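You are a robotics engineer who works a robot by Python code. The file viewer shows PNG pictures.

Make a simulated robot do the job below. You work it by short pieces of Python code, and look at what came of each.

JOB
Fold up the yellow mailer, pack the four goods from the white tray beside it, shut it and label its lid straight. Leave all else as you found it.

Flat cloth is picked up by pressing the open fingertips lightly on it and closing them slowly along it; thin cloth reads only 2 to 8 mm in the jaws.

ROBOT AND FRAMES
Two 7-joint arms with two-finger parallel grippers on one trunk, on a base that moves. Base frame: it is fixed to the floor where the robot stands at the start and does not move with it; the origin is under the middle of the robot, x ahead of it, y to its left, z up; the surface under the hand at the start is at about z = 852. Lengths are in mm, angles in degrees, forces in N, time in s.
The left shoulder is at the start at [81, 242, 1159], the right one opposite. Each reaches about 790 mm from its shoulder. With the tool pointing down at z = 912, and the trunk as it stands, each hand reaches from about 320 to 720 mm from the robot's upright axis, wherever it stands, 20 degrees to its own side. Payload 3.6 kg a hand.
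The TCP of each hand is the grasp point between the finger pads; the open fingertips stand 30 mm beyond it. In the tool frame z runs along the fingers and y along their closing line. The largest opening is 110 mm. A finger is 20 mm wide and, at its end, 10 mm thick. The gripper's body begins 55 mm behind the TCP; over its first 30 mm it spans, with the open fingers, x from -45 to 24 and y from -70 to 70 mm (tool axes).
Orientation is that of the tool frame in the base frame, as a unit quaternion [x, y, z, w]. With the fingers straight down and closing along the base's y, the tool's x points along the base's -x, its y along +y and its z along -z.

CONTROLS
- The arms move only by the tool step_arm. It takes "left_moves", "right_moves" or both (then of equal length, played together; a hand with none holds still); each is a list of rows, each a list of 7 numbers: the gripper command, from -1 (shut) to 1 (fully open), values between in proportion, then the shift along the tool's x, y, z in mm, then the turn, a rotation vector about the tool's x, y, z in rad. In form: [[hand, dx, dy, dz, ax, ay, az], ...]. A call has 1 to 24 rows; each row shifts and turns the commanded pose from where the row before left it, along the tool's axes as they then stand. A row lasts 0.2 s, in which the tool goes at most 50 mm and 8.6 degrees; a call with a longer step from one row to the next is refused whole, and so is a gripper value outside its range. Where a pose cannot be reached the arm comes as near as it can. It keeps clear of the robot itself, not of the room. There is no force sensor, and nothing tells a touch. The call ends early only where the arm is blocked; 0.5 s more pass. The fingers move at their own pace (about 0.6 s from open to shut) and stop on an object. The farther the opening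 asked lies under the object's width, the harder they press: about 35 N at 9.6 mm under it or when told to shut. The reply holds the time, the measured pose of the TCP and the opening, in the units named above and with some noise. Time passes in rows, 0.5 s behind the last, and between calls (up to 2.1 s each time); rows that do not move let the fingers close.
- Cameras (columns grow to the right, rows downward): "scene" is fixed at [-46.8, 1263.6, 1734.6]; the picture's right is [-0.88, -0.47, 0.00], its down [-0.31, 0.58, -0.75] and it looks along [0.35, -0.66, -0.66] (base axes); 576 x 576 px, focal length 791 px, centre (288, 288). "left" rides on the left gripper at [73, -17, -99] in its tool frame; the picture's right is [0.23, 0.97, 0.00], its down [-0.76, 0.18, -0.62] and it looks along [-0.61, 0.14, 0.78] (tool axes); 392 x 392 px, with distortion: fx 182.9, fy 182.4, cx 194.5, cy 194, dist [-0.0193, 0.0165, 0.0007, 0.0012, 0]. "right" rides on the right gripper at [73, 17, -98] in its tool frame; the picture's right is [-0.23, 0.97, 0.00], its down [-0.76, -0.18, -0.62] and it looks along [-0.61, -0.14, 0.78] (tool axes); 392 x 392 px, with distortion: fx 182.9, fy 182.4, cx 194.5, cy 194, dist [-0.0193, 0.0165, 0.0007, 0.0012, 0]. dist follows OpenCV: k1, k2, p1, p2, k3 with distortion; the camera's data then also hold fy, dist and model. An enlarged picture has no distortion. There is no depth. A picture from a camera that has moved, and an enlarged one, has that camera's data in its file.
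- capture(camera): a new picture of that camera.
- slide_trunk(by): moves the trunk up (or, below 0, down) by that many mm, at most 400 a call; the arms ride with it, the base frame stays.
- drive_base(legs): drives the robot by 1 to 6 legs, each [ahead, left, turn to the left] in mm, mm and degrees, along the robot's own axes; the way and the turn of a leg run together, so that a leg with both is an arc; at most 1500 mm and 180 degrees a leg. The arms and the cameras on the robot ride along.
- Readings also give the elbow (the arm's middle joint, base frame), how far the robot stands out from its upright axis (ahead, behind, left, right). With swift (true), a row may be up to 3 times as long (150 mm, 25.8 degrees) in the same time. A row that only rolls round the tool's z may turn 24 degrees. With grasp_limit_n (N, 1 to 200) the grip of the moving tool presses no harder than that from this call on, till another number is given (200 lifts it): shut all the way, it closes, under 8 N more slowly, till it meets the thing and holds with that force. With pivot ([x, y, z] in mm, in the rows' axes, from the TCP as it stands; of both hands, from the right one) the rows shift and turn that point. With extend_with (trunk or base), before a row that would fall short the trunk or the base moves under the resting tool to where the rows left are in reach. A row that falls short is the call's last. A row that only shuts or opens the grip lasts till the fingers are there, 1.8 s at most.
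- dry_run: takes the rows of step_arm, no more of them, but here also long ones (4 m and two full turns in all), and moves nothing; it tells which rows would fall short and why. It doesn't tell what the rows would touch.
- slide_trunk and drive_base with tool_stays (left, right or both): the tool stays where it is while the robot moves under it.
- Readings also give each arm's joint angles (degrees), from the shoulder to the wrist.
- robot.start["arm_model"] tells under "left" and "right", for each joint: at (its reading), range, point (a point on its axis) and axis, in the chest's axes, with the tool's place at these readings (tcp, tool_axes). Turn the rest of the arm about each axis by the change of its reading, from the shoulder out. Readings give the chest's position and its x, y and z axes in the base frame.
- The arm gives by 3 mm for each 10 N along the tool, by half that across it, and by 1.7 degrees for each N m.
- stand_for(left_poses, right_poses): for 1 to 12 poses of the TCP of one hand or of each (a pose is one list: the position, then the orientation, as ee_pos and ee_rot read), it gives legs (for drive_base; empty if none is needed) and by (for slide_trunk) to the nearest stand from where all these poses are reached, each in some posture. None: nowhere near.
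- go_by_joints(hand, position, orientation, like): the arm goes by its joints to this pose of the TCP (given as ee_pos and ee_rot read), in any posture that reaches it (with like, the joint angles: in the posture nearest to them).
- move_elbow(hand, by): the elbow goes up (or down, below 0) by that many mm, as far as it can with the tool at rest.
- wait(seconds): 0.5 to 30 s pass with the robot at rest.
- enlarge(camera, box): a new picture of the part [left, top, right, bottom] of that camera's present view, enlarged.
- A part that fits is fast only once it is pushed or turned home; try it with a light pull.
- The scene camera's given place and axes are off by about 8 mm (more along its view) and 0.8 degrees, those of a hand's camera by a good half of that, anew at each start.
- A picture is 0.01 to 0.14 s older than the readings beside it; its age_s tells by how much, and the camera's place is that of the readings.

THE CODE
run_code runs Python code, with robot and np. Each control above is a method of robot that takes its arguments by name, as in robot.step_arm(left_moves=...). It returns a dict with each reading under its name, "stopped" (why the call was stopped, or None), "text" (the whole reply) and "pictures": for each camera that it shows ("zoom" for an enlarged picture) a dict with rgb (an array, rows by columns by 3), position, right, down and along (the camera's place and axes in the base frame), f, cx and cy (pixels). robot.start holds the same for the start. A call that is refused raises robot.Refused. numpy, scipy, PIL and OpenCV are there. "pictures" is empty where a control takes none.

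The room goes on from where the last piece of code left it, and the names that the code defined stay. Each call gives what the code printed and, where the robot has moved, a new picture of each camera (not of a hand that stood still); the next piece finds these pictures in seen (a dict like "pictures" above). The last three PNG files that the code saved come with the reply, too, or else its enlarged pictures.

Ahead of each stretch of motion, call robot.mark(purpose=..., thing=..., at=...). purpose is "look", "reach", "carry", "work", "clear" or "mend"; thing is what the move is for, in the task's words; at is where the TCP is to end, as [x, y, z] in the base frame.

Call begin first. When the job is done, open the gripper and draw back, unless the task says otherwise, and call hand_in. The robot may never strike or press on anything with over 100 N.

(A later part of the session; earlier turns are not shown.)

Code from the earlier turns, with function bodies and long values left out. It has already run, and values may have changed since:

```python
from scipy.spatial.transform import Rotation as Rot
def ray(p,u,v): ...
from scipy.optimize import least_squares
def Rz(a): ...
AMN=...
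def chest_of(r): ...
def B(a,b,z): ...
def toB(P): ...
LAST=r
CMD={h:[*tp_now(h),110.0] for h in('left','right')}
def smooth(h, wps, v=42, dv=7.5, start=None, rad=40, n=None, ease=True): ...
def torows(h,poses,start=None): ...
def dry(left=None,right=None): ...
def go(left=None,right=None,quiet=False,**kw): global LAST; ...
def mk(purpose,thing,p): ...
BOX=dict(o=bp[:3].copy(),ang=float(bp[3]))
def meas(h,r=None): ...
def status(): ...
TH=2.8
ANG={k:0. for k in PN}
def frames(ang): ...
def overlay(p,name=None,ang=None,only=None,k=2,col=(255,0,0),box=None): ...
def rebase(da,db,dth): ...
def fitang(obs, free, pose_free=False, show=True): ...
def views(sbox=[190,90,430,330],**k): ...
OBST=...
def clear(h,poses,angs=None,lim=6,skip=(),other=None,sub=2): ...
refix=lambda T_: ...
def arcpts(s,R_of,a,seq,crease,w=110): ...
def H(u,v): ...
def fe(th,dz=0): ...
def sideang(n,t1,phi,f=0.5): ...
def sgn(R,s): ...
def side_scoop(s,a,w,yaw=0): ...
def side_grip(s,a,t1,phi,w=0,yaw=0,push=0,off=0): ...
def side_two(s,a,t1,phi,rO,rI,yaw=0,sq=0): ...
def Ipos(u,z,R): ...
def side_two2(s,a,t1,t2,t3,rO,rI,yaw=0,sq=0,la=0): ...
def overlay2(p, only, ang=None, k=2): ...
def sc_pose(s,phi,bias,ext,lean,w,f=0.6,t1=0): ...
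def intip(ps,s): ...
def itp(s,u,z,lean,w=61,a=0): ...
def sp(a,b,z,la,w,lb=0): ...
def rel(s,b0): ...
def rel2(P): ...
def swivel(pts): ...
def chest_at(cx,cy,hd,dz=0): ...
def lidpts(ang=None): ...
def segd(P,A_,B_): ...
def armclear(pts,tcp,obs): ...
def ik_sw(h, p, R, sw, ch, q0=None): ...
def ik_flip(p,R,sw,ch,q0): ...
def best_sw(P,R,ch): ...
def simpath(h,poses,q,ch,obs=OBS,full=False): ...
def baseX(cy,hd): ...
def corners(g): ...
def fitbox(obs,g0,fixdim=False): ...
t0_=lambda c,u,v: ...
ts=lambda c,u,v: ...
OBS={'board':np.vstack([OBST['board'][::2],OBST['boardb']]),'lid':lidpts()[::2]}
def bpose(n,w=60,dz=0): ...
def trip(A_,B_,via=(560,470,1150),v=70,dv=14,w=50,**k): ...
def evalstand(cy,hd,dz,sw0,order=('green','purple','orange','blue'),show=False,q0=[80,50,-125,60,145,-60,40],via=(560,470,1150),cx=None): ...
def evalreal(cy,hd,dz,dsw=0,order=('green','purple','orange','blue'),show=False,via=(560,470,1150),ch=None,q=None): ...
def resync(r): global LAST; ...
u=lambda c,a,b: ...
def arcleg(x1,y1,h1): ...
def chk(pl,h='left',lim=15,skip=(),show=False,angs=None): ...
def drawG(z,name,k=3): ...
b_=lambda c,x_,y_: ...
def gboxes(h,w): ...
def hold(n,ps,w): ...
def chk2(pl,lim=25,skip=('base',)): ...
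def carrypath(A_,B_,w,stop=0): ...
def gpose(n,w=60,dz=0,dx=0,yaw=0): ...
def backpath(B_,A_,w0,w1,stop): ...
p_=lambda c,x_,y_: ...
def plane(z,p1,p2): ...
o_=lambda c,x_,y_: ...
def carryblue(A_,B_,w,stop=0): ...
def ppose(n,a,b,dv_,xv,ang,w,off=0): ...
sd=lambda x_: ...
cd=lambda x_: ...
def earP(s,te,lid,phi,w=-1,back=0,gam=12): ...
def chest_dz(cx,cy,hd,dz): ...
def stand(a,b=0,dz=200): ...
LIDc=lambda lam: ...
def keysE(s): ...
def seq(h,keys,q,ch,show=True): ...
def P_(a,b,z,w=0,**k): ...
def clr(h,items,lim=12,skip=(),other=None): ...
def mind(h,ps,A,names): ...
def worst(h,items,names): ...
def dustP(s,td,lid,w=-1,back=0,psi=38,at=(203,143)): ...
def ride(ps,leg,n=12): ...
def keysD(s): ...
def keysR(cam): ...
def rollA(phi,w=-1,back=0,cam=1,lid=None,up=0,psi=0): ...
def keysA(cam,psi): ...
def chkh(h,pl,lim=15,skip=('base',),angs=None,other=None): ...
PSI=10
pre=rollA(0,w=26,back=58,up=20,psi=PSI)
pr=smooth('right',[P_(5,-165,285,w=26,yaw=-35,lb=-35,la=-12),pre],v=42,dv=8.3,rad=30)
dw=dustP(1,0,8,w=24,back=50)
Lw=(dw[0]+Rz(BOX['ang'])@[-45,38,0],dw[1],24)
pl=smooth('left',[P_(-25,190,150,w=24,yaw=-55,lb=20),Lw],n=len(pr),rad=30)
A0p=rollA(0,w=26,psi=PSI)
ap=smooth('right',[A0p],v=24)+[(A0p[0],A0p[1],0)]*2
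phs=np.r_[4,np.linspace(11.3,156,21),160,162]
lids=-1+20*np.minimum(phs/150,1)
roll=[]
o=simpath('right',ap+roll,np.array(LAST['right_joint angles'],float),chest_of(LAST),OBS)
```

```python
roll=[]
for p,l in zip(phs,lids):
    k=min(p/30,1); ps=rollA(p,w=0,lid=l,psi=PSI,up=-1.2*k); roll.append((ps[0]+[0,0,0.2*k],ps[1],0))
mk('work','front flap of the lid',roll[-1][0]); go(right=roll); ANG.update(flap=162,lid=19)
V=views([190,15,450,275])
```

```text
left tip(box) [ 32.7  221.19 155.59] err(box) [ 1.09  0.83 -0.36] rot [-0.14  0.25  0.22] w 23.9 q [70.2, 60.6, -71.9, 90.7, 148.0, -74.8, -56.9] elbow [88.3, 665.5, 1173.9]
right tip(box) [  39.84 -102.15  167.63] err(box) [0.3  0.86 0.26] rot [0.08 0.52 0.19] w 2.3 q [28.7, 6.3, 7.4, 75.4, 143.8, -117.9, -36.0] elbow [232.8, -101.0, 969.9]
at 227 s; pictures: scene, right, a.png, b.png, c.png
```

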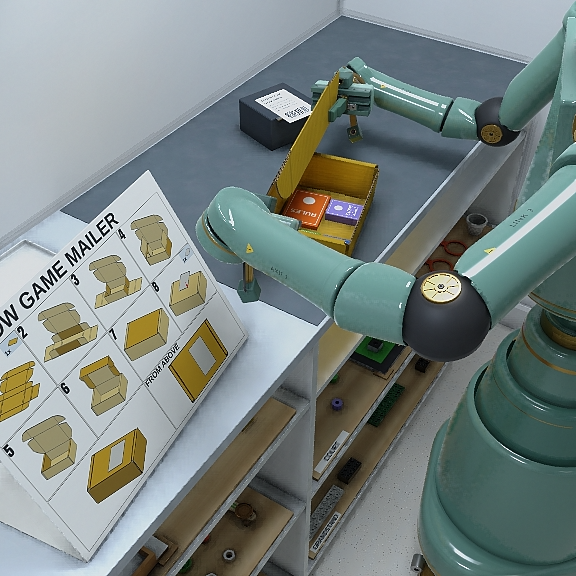

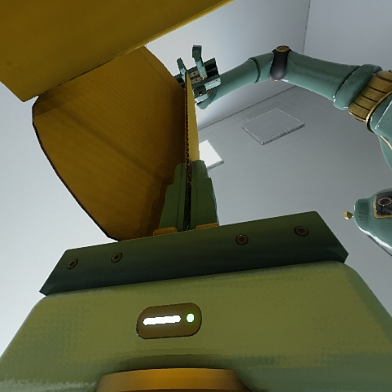

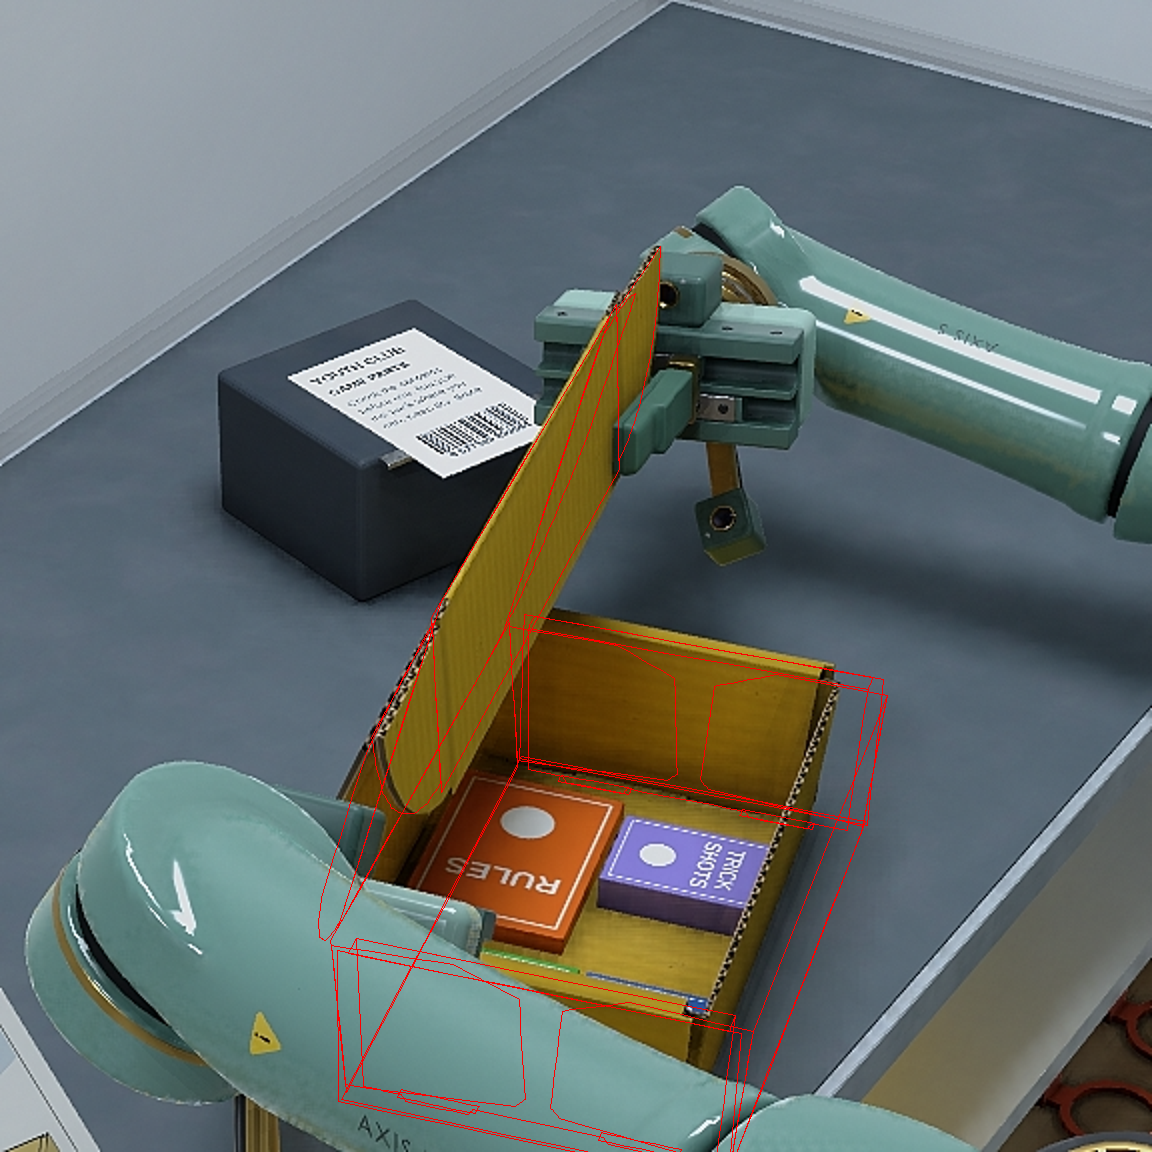

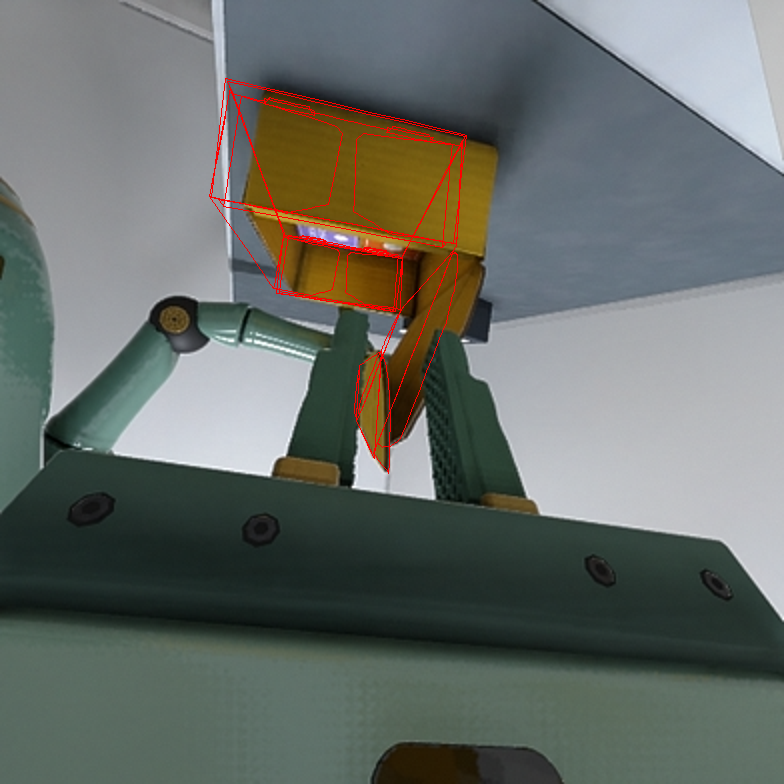

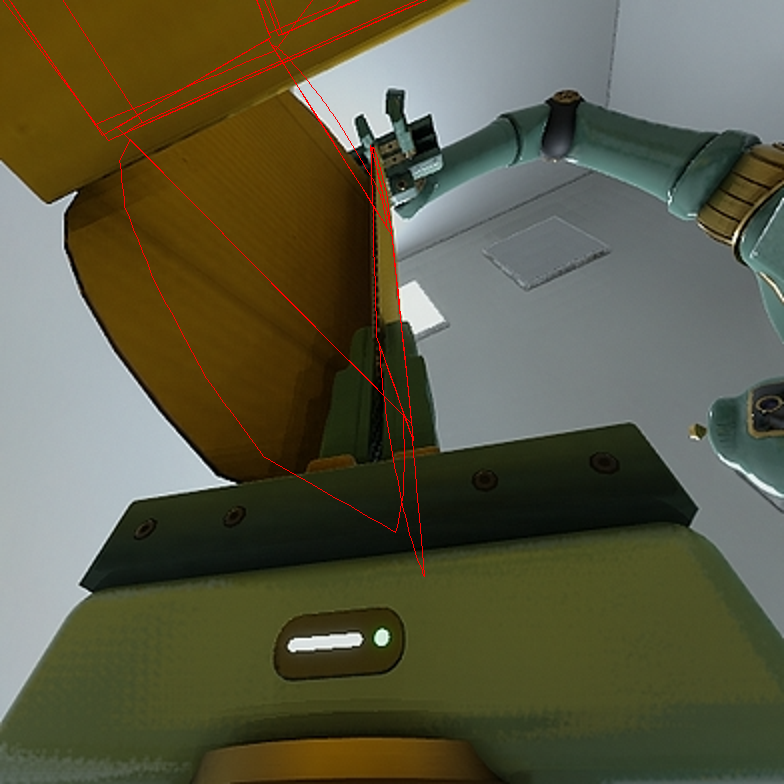

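```python
sv=dict(BOX)
obs=[(V['s'],'outerR',(-77.2,-194.8),*H(832,664)),(V['s'],'front',(-146.3,-115.3),*H(837,683)),(V['s'],'front',(-146.3,115.3),*H(707,1013)),
(V['l'],'outerL',(-77.2,194.8),*H(246,207)),(V['l'],'outerL',(77.2,194.8),*H(485,257)),(V['l'],'outerL',(77.2,121.6),*H(496,146)),(V['l'],'outerL',(-77.2,121.6),*H(263,90)),
(V['s'],'cherryR',(310.5,-184.3),*H(660,247)),(V['s'],'cherryL',(310.5,184.3),*H(375,739)),(V['s'],'flap',(375.8,118.4),*H(450,790)),(V['l'],'cherryL',(310.5,184.3),*H(388,470))]
fitang(obs,['lid','flap'],pose_free=True)
overlay(V['s'],'a.png'); overlay(V['l'],'b.png'); overlay(V['r'],'c.png')
p,R=meas('right'); Fm=frames(ANG)['flap']; tip=toB(p+R@[0,0,30]); print('tip in flap coords',Fm[0].T@(tip-Fm[1]),'y axis',Fm[0].T@(R[:,1]@Rz(BOX['ang'])))
```

```text
{'lid': np.float64(26.0), 'flap': np.float64(151.0), 'da': np.float64(21.2), 'db': np.float64(-5.0), 'dth': np.float64(0.2)} max res 4.8 {'o': array([447.01, 217.26, 855.3 ]), 'ang': np.float64(11.190024119737807)}
tip in flap coords [352.32 -97.22  -1.67] y axis [ 0.06 -0.   -1.  ]
at 227 s; pictures: a.png, b.png, c.png
```

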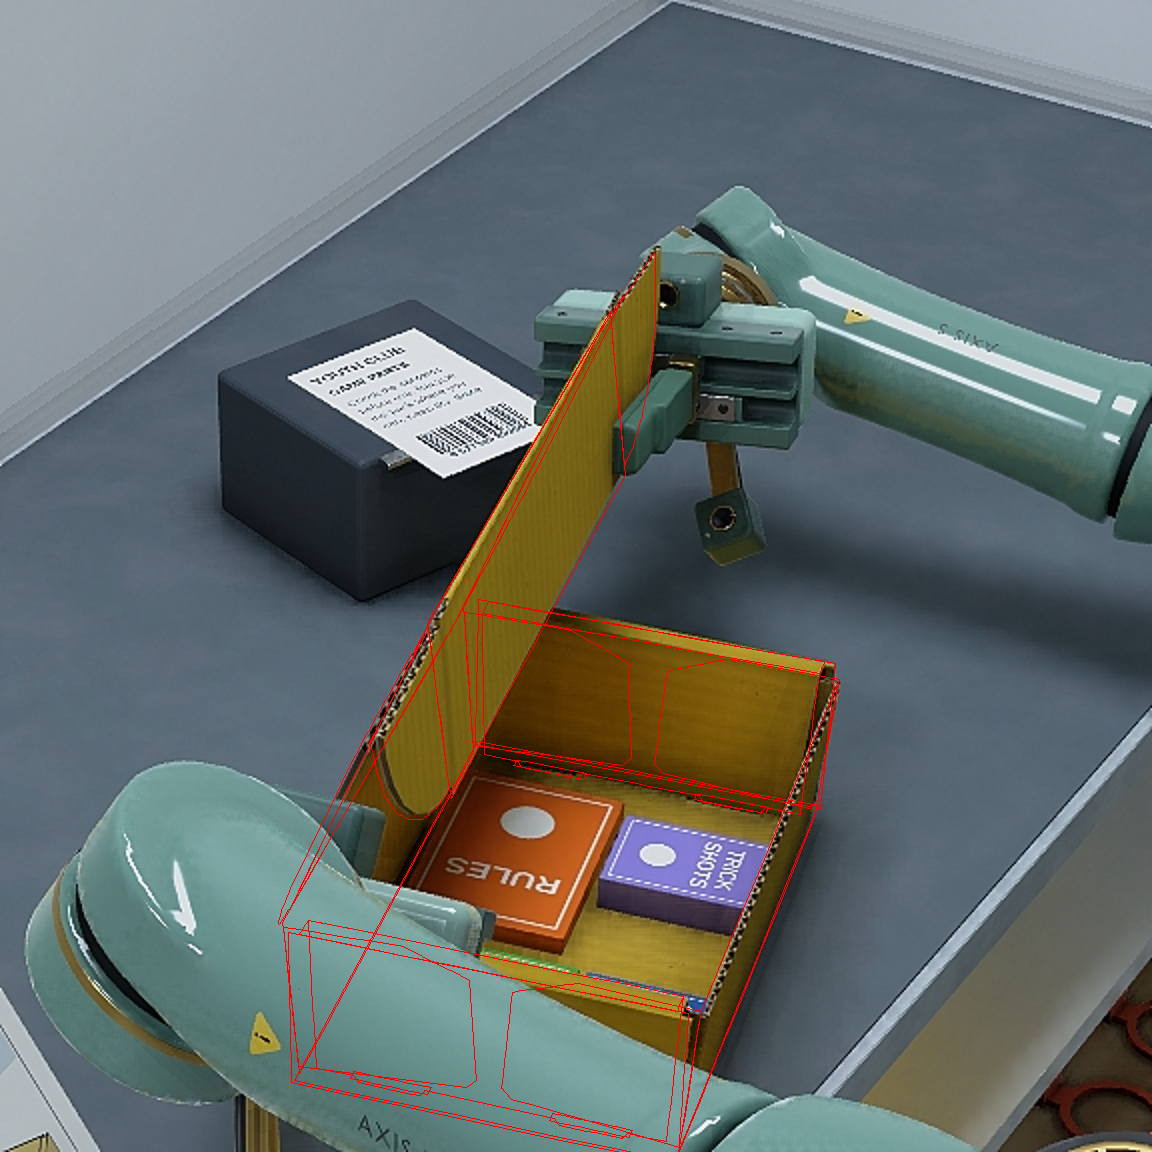

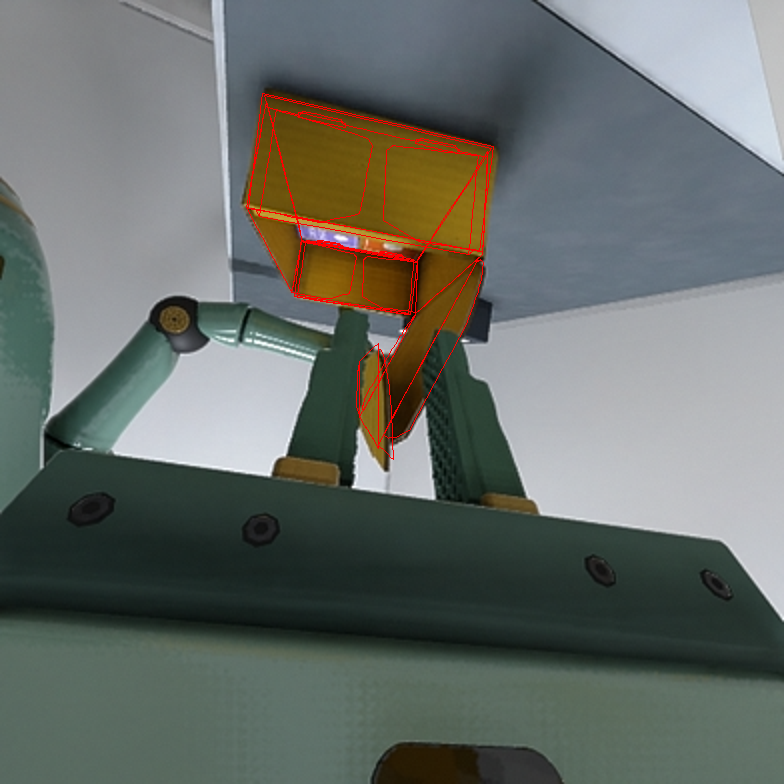

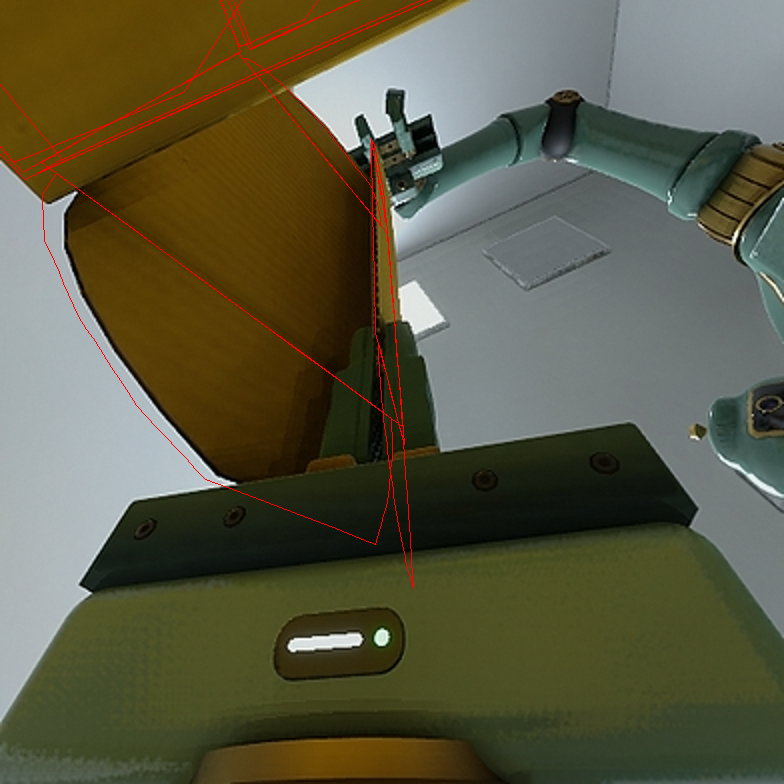

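```python
BOX.update(sv)
def fit2(obs,free,x0p=(0,0,0,0),prior=None):
    def rs(x):
        ang=dict(ANG); ang.update(zip(free,x)); da,db,dth,pt=x[-4:]; Fm=frames(ang); r=[]; Rp=Rot.from_euler('y',-pt,degrees=True).as_matrix(); piv=np.array([-77.5,0,-2.8])
        W=lambda n,c: B(da,db,0)+Rz(BOX['ang']+dth)@(piv+Rp@(Fm[n][0]@np.array([c[0],c[1],c[2] if len(c)>2 else -TH/2])+Fm[n][1]-piv))
        for p,n,c,u_,v_ in obs: r.extend(np.cross(W(n,c)-p['position'],ray(p,u_,v_)))
        return np.r_[r,1e-3*(x-x0)]
    x0=np.array([ANG[n] for n in free]+list(x0p),float); s_=least_squares(rs,x0); print(dict(zip(list(free)+['da','db','dth','pitch'],s_.x.round(1))),np.abs(s_.fun).max().round(1)); return s_.x
obs2=obs+[(V['r'],'outerR',(77.2,-194.8,-TH),*H(48,202))]
x_=fit2(obs2,['lid','flap'])
```

```text
{'lid': np.float64(25.0), 'flap': np.float64(152.2), 'da': np.float64(23.2), 'db': np.float64(-2.4), 'dth': np.float64(0.4), 'pitch': np.float64(1.7)} 3.5
at 227 s; pictures: none, as the robot has not moved
```

```python
rebase(22.5,-0.5,0.2)
pl=[]
for l,dz_ in((25,0.5),(22,-1.5),(19,-2.0),(16.5,-2.0),(16,-2.0)):
    ps=rollA(181-l,w=0,lid=l,psi=PSI,up=-1.2); pl.append((ps[0]+[0,0,dz_],ps[1],0))
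print([toB(p+R@[0,0,30]).round(1) for p,R,w in [CMD['right']]+pl])
mk('work','front flap of the lid',pl[-1][0]); go(right=pl); ANG.update(flap=163.4,lid=16)
V=views([190,15,450,275])
```

```text
[array([  16.7, -102.6,  167.3]), array([  24.1, -103. ,  162.7]), array([  31.8, -103. ,  163.4]), array([  39.6, -103. ,  165.1]), array([  46.2, -103. ,  166.7]), array([  47.5, -103. ,  167. ])]
left tip(box) [  9.59 222.38 156.95] err(box) [-0.32  1.57  0.98] rot [-0.19  0.2   0.24] w 23.9 q [70.2, 60.6, -71.9, 90.7, 148.0, -74.7, -56.9] elbow [88.3, 665.5, 1173.9]
right tip(box) [  46.72 -101.53  169.72] err(box) [-0.78  1.48  2.7 ] rot [0.13 0.42 0.13] w 2.3 q [35.4, 6.6, 6.7, 65.3, 143.7, -119.2, -38.8] elbow [261.6, -99.0, 987.8]
at 228 s; pictures: scene, right, a.png, b.png, c.png
```

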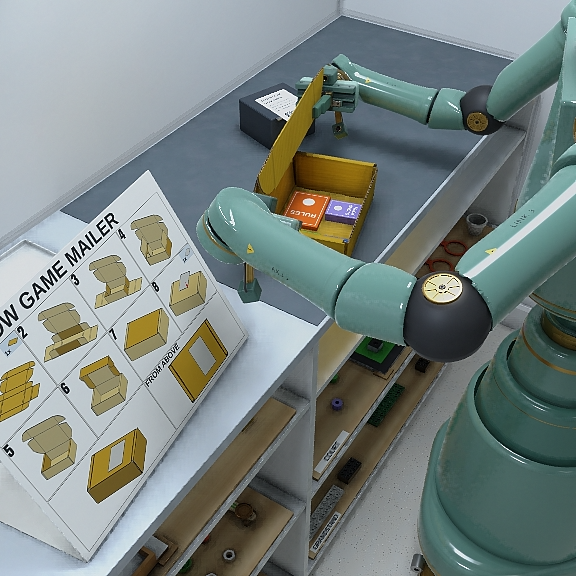

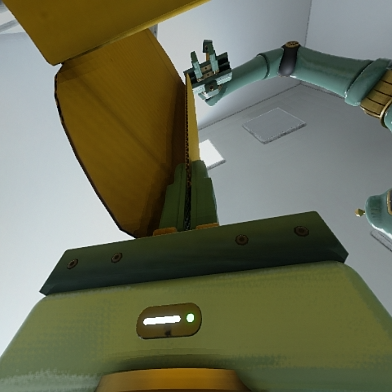

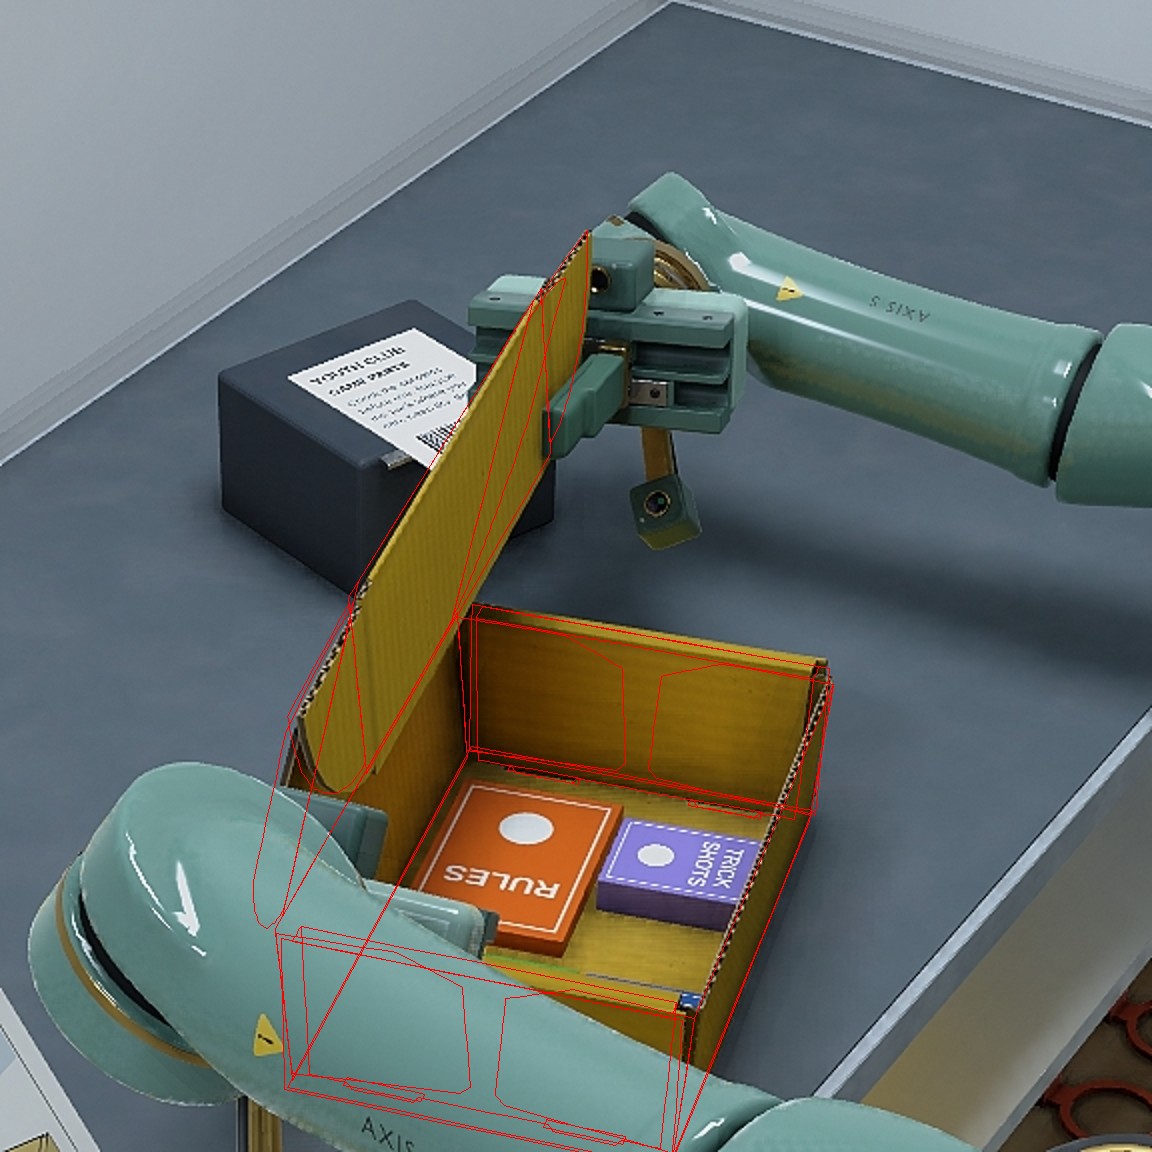

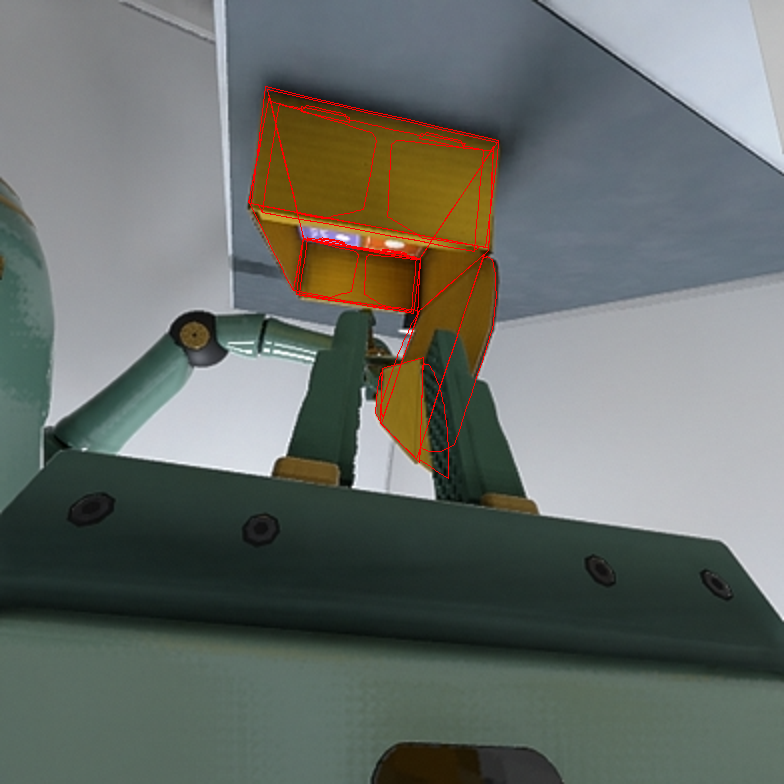

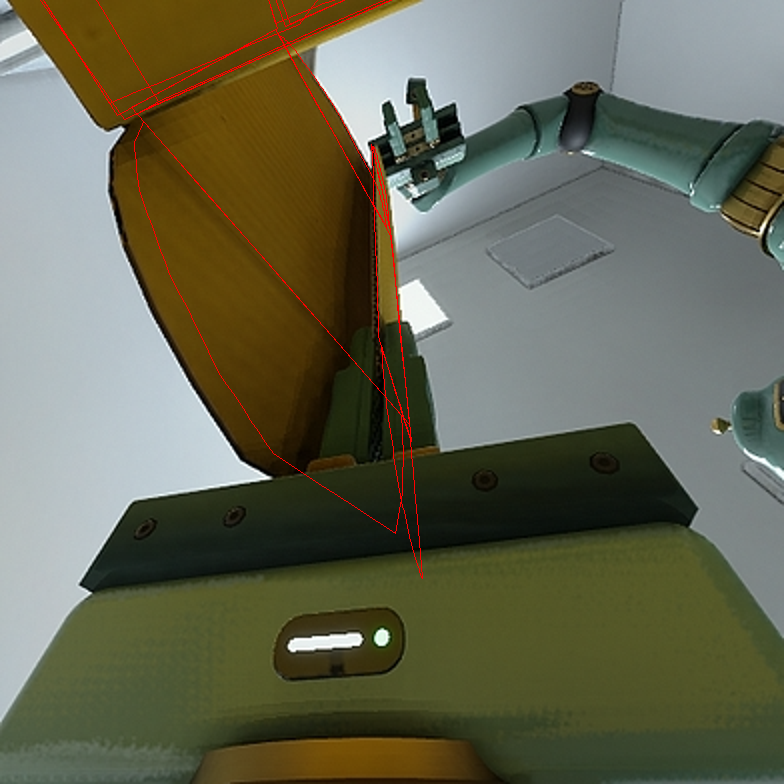

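```python
rebase(1.0,0,0.5)
pl=[]; ph=np.r_[161,np.linspace(153.5,85,10),82]; 
for p in ph:
    l=13+3*(p-82)/80; ps=rollA(p,w=0,lid=l,psi=PSI,up=-1.2); pl.append((ps[0]+[0,0,-0.8],ps[1],0))
pl+=[(pl[-1][0],pl[-1][1],24)]+[rollA(82,w=26,lid=13,psi=PSI,back=b_,up=u_) for b_,u_ in((18,3),(45,9),(65,14))]
print(max(np.degrees(np.linalg.norm(r_[4:])) for r_ in torows('right',pl)))
if dry(None,pl):
    mk('work','front flap of the lid',pl[-1][0]); go(right=pl); ANG.update(flap=80,lid=12)
    V=views([190,15,450,275])
```

```text
7.896527777777795
dry 16 every row is in reach
left tip(box) [ 12.15 221.3  156.01] err(box) [1.34 0.55 0.06] rot [-0.12  0.19  0.17] w 23.9 q [70.2, 60.6, -71.9, 90.7, 148.0, -74.8, -56.9] elbow [88.3, 665.5, 1173.9]
right tip(box) [ -21.8  -167.5   226.61] err(box) [ 0.13 -0.48  2.86] rot [-0.25 -0.06 -0.02] w 25.3 q [18.6, 33.2, -0.6, 102.2, 143.8, -87.5, 48.5] elbow [201.8, -243.5, 995.9]
at 233 s; pictures: scene, right, a.png, b.png, c.png
```

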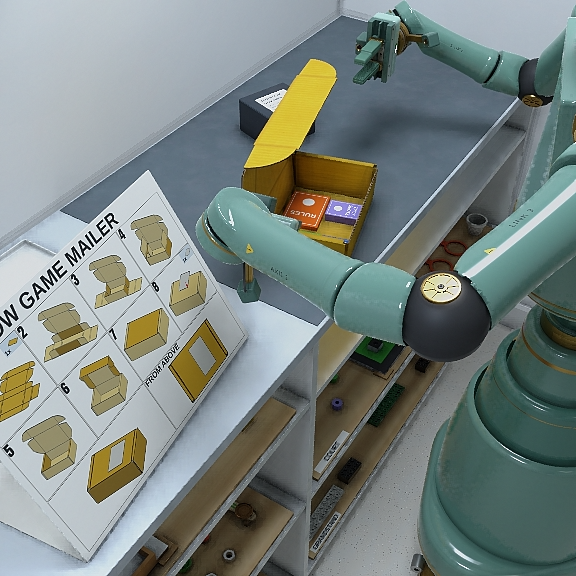

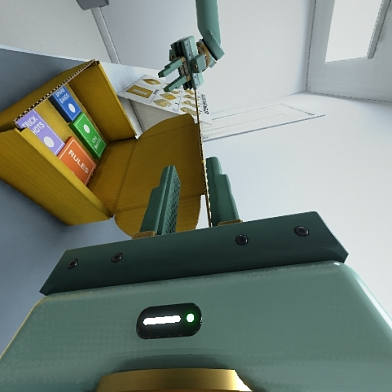

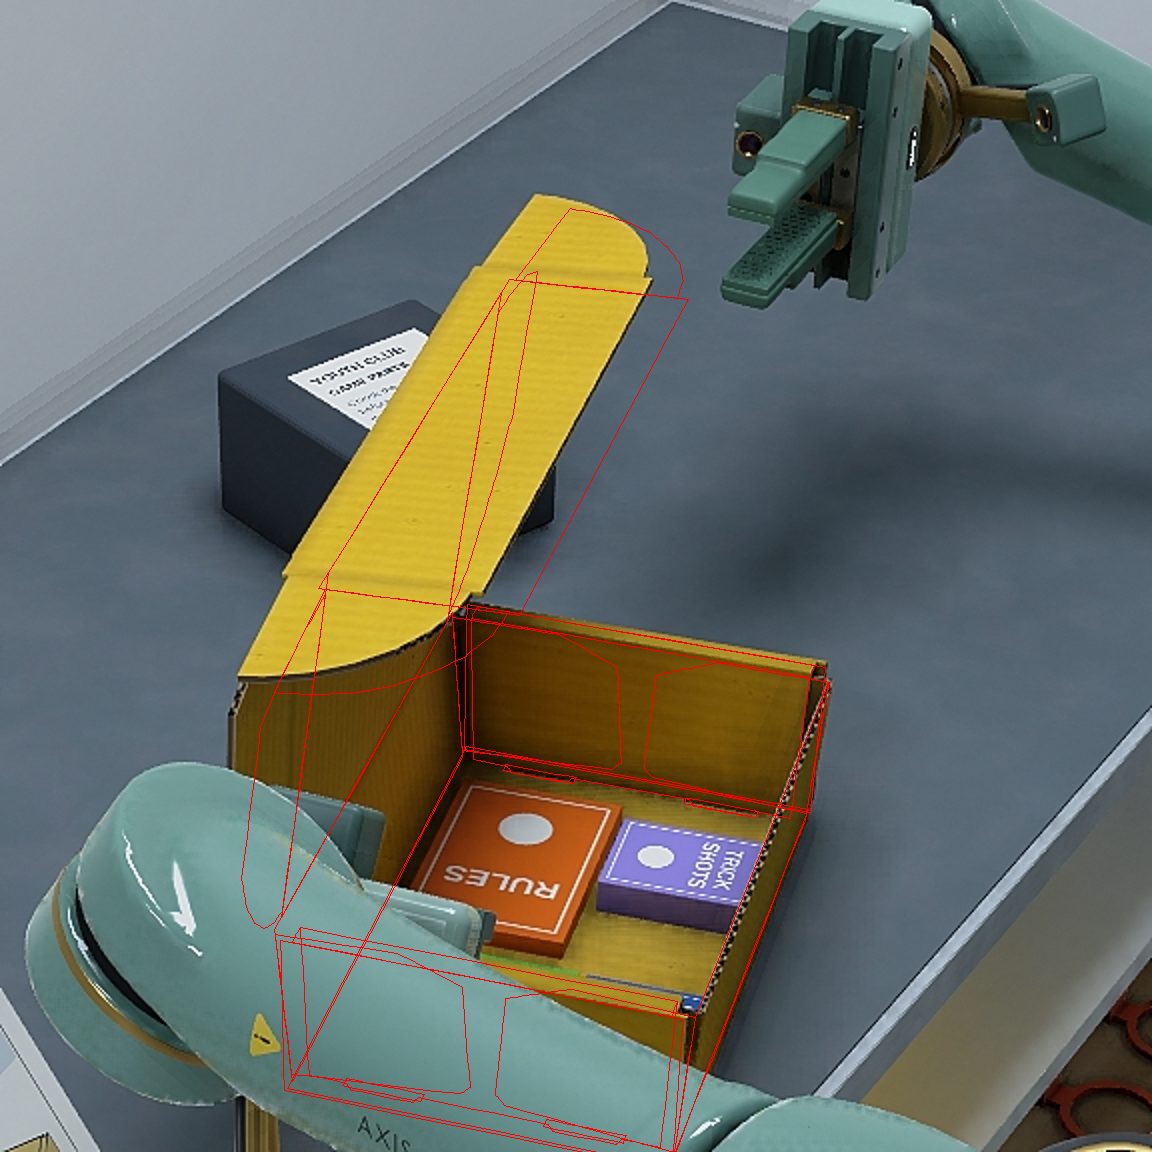

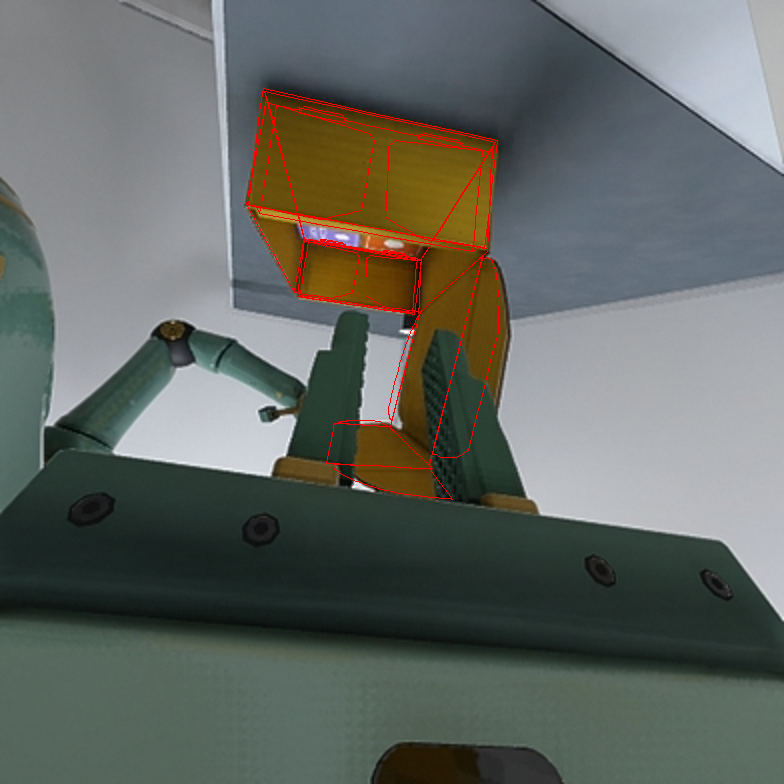

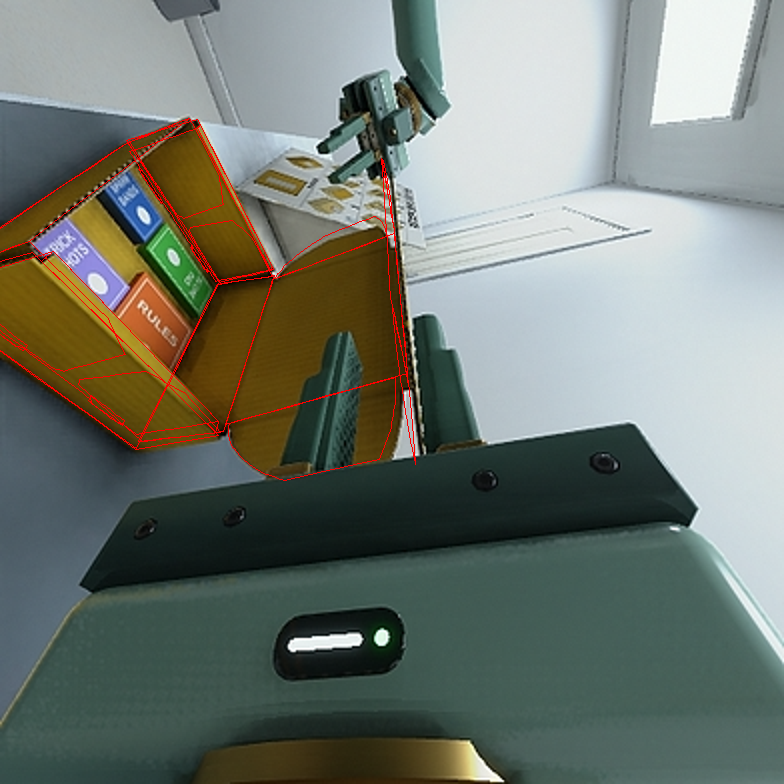

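```python
print(BOX,ANG)
status()
```

```text
{'o': array([448.42, 222.1 , 855.3 ]), 'ang': np.float64(11.733204938096033)} {'base': 0.0, 'front': 86.5, 'back': 85.5, 'lid': 12, 'flap': 80, 'fearL': 92, 'bearL': 92, 'outerL': 90, 'stripL': 90, 'innerL': 90, 'dustL': 0.0, 'cherryL': 0.0, 'fearR': np.float64(90.2842468135549), 'bearR': np.float64(91.12502049653453), 'outerR': 90, 'stripR': 90, 'innerR': 90, 'dustR': 0.0, 'cherryR': 0.0}
left tip(box) [ 12.15 221.3  156.01] err(box) [1.34 0.55 0.06] rot [-0.12  0.19  0.17] w 23.9 q [70.2, 60.6, -71.9, 90.7, 148.0, -74.8, -56.9] elbow [88.3, 665.5, 1173.9]
right tip(box) [ -21.8  -167.5   226.61] err(box) [ 0.13 -0.48  2.86] rot [-0.25 -0.06 -0.02] w 25.3 q [18.6, 33.2, -0.6, 102.2, 143.8, -87.5, 48.5] elbow [201.8, -243.5, 995.9]
at 233 s; pictures: none, as the robot has not moved
```

```python
s=V['s']
fitang([(s,'cherryR',(310.5,-184.3),*H(536,195)),(s,'cherryL',(310.5,184.3),*H(239,677)),(s,'flap',(375.8,-118.4),*H(652,279)),(s,'flap',(375.8,118.4),*H(483,593))],['lid','flap'])
V=views([190,15,450,275])
print(LAST['robot x, y, heading'], chest_of(LAST))
```

```text
{'lid': np.float64(7.0), 'flap': np.float64(80.9)} max res 1.6 {'o': array([448.42, 222.1 , 855.3 ]), 'ang': np.float64(11.733204938096033)}
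[-22.8, 129.1, 12.0] (array([  14.9,  137.4, 1245.1]), array([[ 0.97, -0.21,  0.1 ],
       [ 0.2 ,  0.98,  0.02],
       [-0.1 ,  0.  ,  0.99]]))
at 233 s; pictures: a.png, b.png, c.png
```

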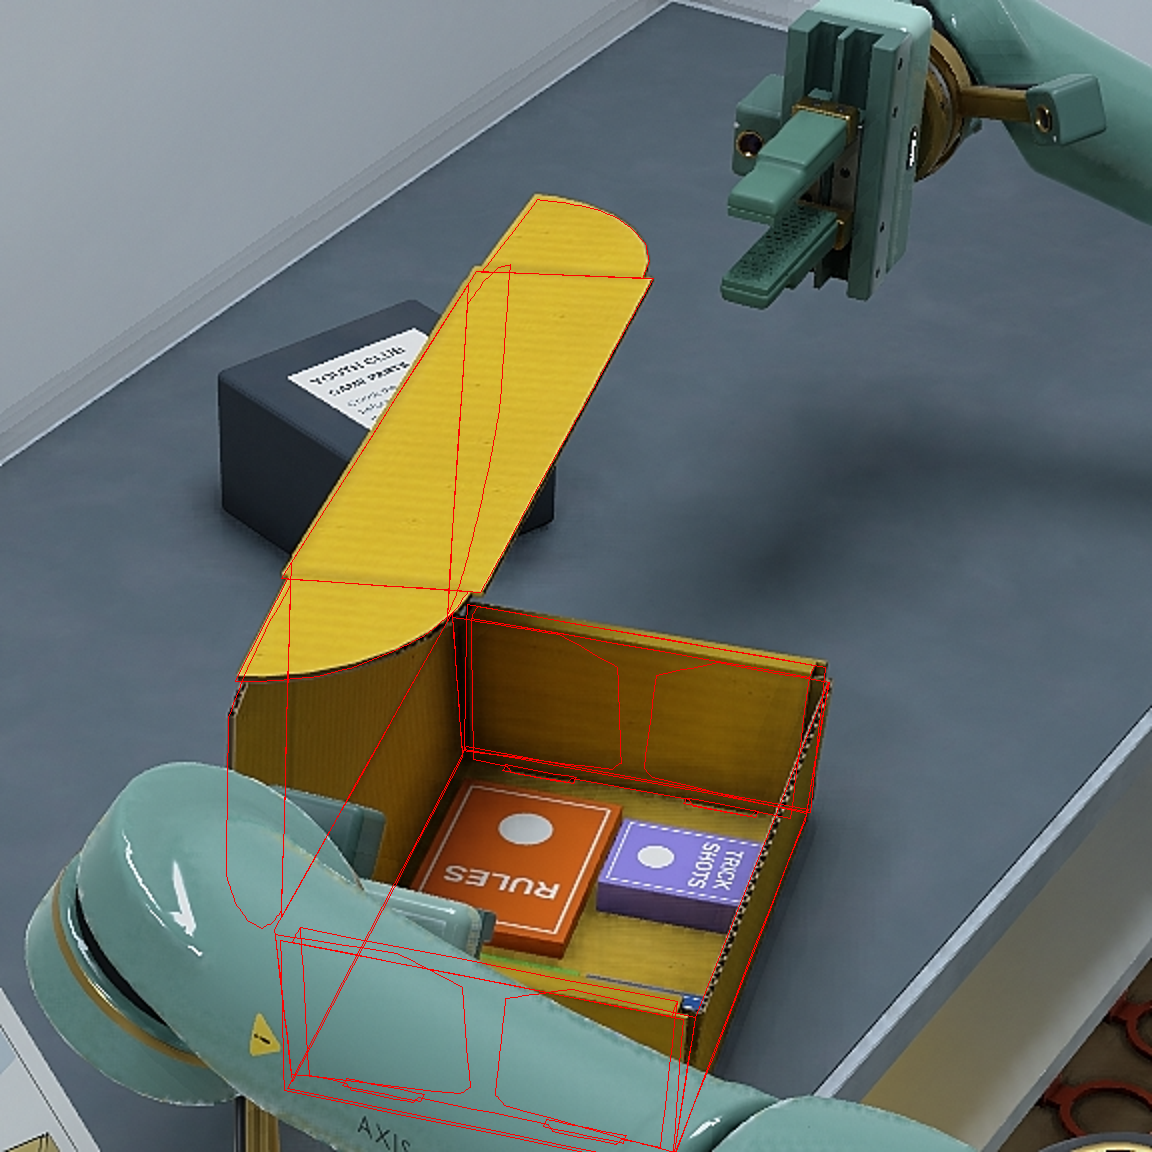

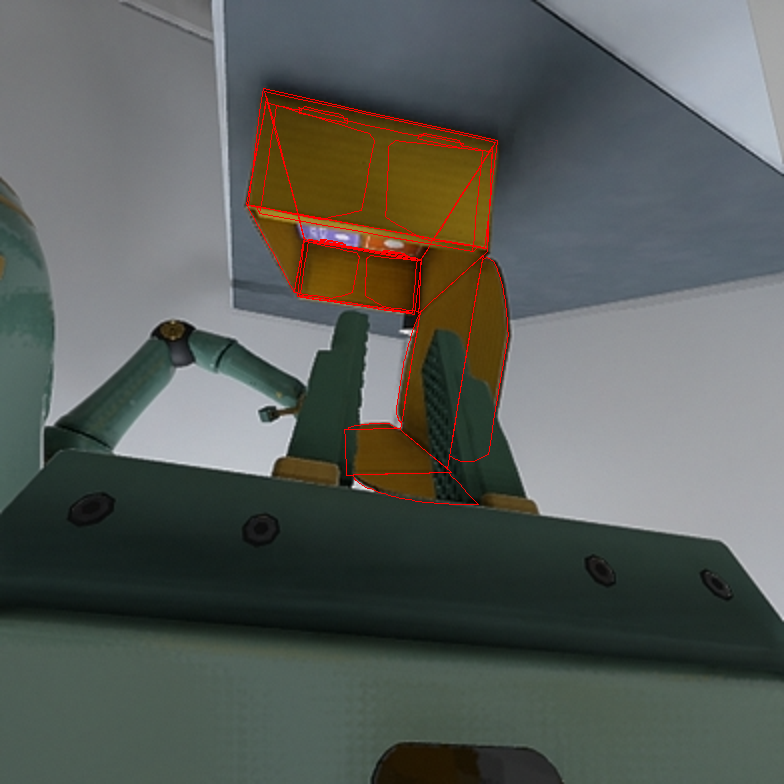

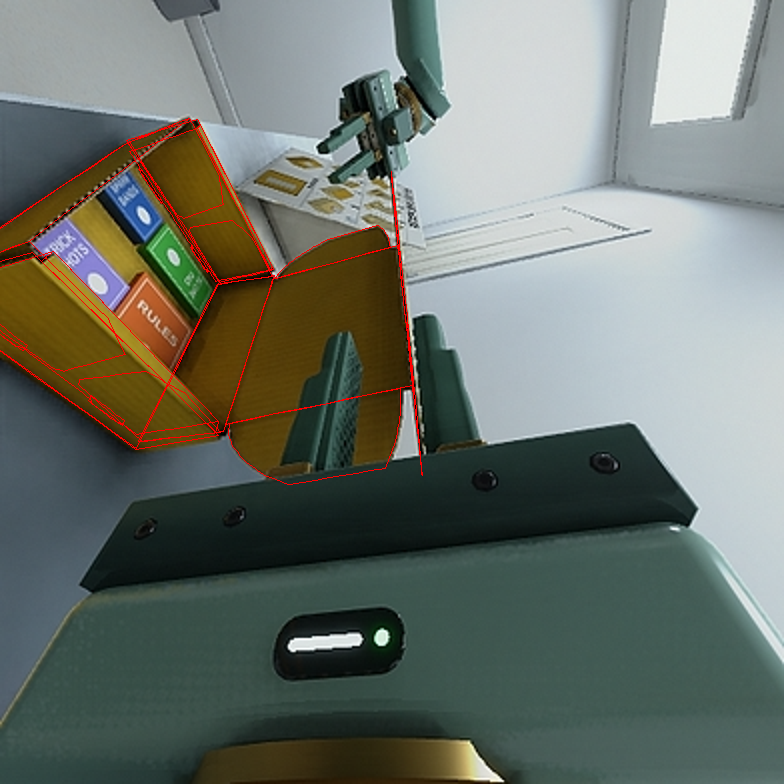

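```python
for h,s_ in(('left',1),('right',-1)):
    for lid in (7,11,15):
        it=[(dustP(s_,0,lid,24,back=bk),dict(lid=lid)) for bk in(50,40,30,20,10,0)]
        print(h,lid,'approach',worst(h,it,['board','boardb','label','disp','disp2','cherry'+('L' if s_>0 else 'R'),'outer'+('L' if s_>0 else 'R')]))
        n='dustL' if s_>0 else 'dustR'
        it=[(dustP(s_,td,lid,-1),{'lid':lid,n:td}) for td in range(0,93,4)]
        print('   swing',worst(h,it,['board','label','cherry'+('L' if s_>0 else 'R'),'flap','outer'+('L' if s_>0 else 'R'),'strip'+('L' if s_>0 else 'R')]))
print('L now',worst('left',[(CMD['left'],{})],['board','boardb']))
for nm,ps in keysD(1): print(nm,toB(ps[0]+ps[1]@[0,0,30]).round(0),'dir',(Rz(-BOX['ang'])@ps[1][:,2]).round(2),'x',(Rz(-BOX['ang'])@ps[1][:,0]).round(2))
print(toB(CMD['left'][0]),(Rz(-BOX['ang'])@CMD['left'][1]).round(2))
print(toB(CMD['right'][0]),(Rz(-BOX['ang'])@CMD['right'][1]).round(2))
print('board pts (box)',toB(OBST['board']).min(0),toB(OBST['board']).max(0))
```

```text
left 7 approach {'board': (-1, 'body'), 'boardb': (57, 'body'), 'label': (362, 'tip+'), 'disp': (368, 'tip+'), 'disp2': (368, 'tip+'), 'cherryL': (9, 'motor'), 'outerL': (51, 'tip-')}
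   swing {'board': (7, 'body'), 'label': (307, 'body'), 'cherryL': (8, 'motor'), 'flap': (20, 'motor'), 'outerL': (42, 'tip+'), 'stripL': (42, 'tip-')}
left 11 approach {'board': (7, 'body'), 'boardb': (63, 'body'), 'label': (363, 'tip+'), 'disp': (369, 'tip+'), 'disp2': (369, 'tip+'), 'cherryL': (9, 'motor'), 'outerL': (50, 'tip-')}
   swing {'board': (12, 'body'), 'label': (308, 'body'), 'cherryL': (8, 'motor'), 'flap': (20, 'motor'), 'outerL': (39, 'tip-'), 'stripL': (39, 'tip-')}
left 15 approach {'board': (17, 'body'), 'boardb': (71, 'body'), 'label': (363, 'tip+'), 'disp': (370, 'tip+'), 'disp2': (370, 'tip+'), 'cherryL': (9, 'motor'), 'outerL': (48, 'tip-')}
   swing {'board': (17, 'body'), 'label': (308, 'body'), 'cherryL': (8, 'motor'), 'flap': (20, 'motor'), 'outerL': (36, 'tip+'), 'stripL': (36, 'tip-')}
right 7 approach {'board': (421, 'tip-'), 'boardb': (496, 'tip-'), 'label': (50, 'cam'), 'disp': (54, 'cam'), 'disp2': (94, 'body'), 'cherryR': (9, 'motor'), 'outerR': (51, 'tip+')}
   swing {'board': (343, 'body'), 'label': (50, 'cam'), 'cherryR': (8, 'motor'), 'flap': (20, 'motor'), 'outerR': (42, 'tip-'), 'stripR': (42, 'tip+')}
right 11 approach {'board': (421, 'tip-'), 'boardb': (497, 'tip-'), 'label': (51, 'cam'), 'disp': (55, 'cam'), 'disp2': (99, 'body'), 'cherryR': (9, 'motor'), 'outerR': (50, 'tip+')}
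   swing {'board': (346, 'body'), 'label': (51, 'cam'), 'cherryR': (8, 'motor'), 'flap': (20, 'motor'), 'outerR': (39, 'tip+'), 'stripR': (39, 'tip+')}
right 15 approach {'board': (421, 'tip-'), 'boardb': (498, 'tip-'), 'label': (51, 'cam'), 'disp': (56, 'cam'), 'disp2': (104, 'shank-'), 'cherryR': (9, 'motor'), 'outerR': (48, 'tip+')}
   swing {'board': (348, 'body'), 'label': (51, 'cam'), 'cherryR': (8, 'motor'), 'flap': (20, 'motor'), 'outerR': (36, 'tip-'), 'stripR': (36, 'tip+')}
L now {'board': (53, 'body'), 'boardb': (98, 'body')}
D pre [ 77. 182. 156.] dir [ 0.04 -0.79 -0.61] x [ 0.05  0.62 -0.79]
D0 [ 78. 143. 125.] dir [ 0.04 -0.79 -0.61] x [ 0.05  0.62 -0.79]
 [ 65. 140. 124.] dir [ 0.34 -0.73 -0.6 ] x [-0.19  0.57 -0.8 ]
 [ 53. 132. 124.] dir [ 0.6  -0.55 -0.58] x [-0.39  0.43 -0.81]
 [ 45. 120. 123.] dir [ 0.77 -0.28 -0.57] x [-0.53  0.22 -0.82]
D92 [ 43. 106. 123.] dir [ 0.82  0.03 -0.57] x [-0.57 -0.02 -0.82]
Dtilt [ 26. 106. 104.] dir [ 0.98  0.03 -0.2 ] x [-0.2  -0.02 -0.98]
[  9.96 244.43 174.34] [[ 0.06  1.    0.03]
 [ 0.62 -0.01 -0.79]
 [-0.79  0.06 -0.61]]
[ -27.15 -196.56  223.82] [[-0.98 -0.01  0.17]
 [ 0.17 -0.    0.98]
 [-0.01  1.    0.  ]]
board pts (box) [ 30.49 274.98  -4.3 ] [231.01 704.69 258.69]
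at 233 s; pictures: none, as the robot has not moved
```

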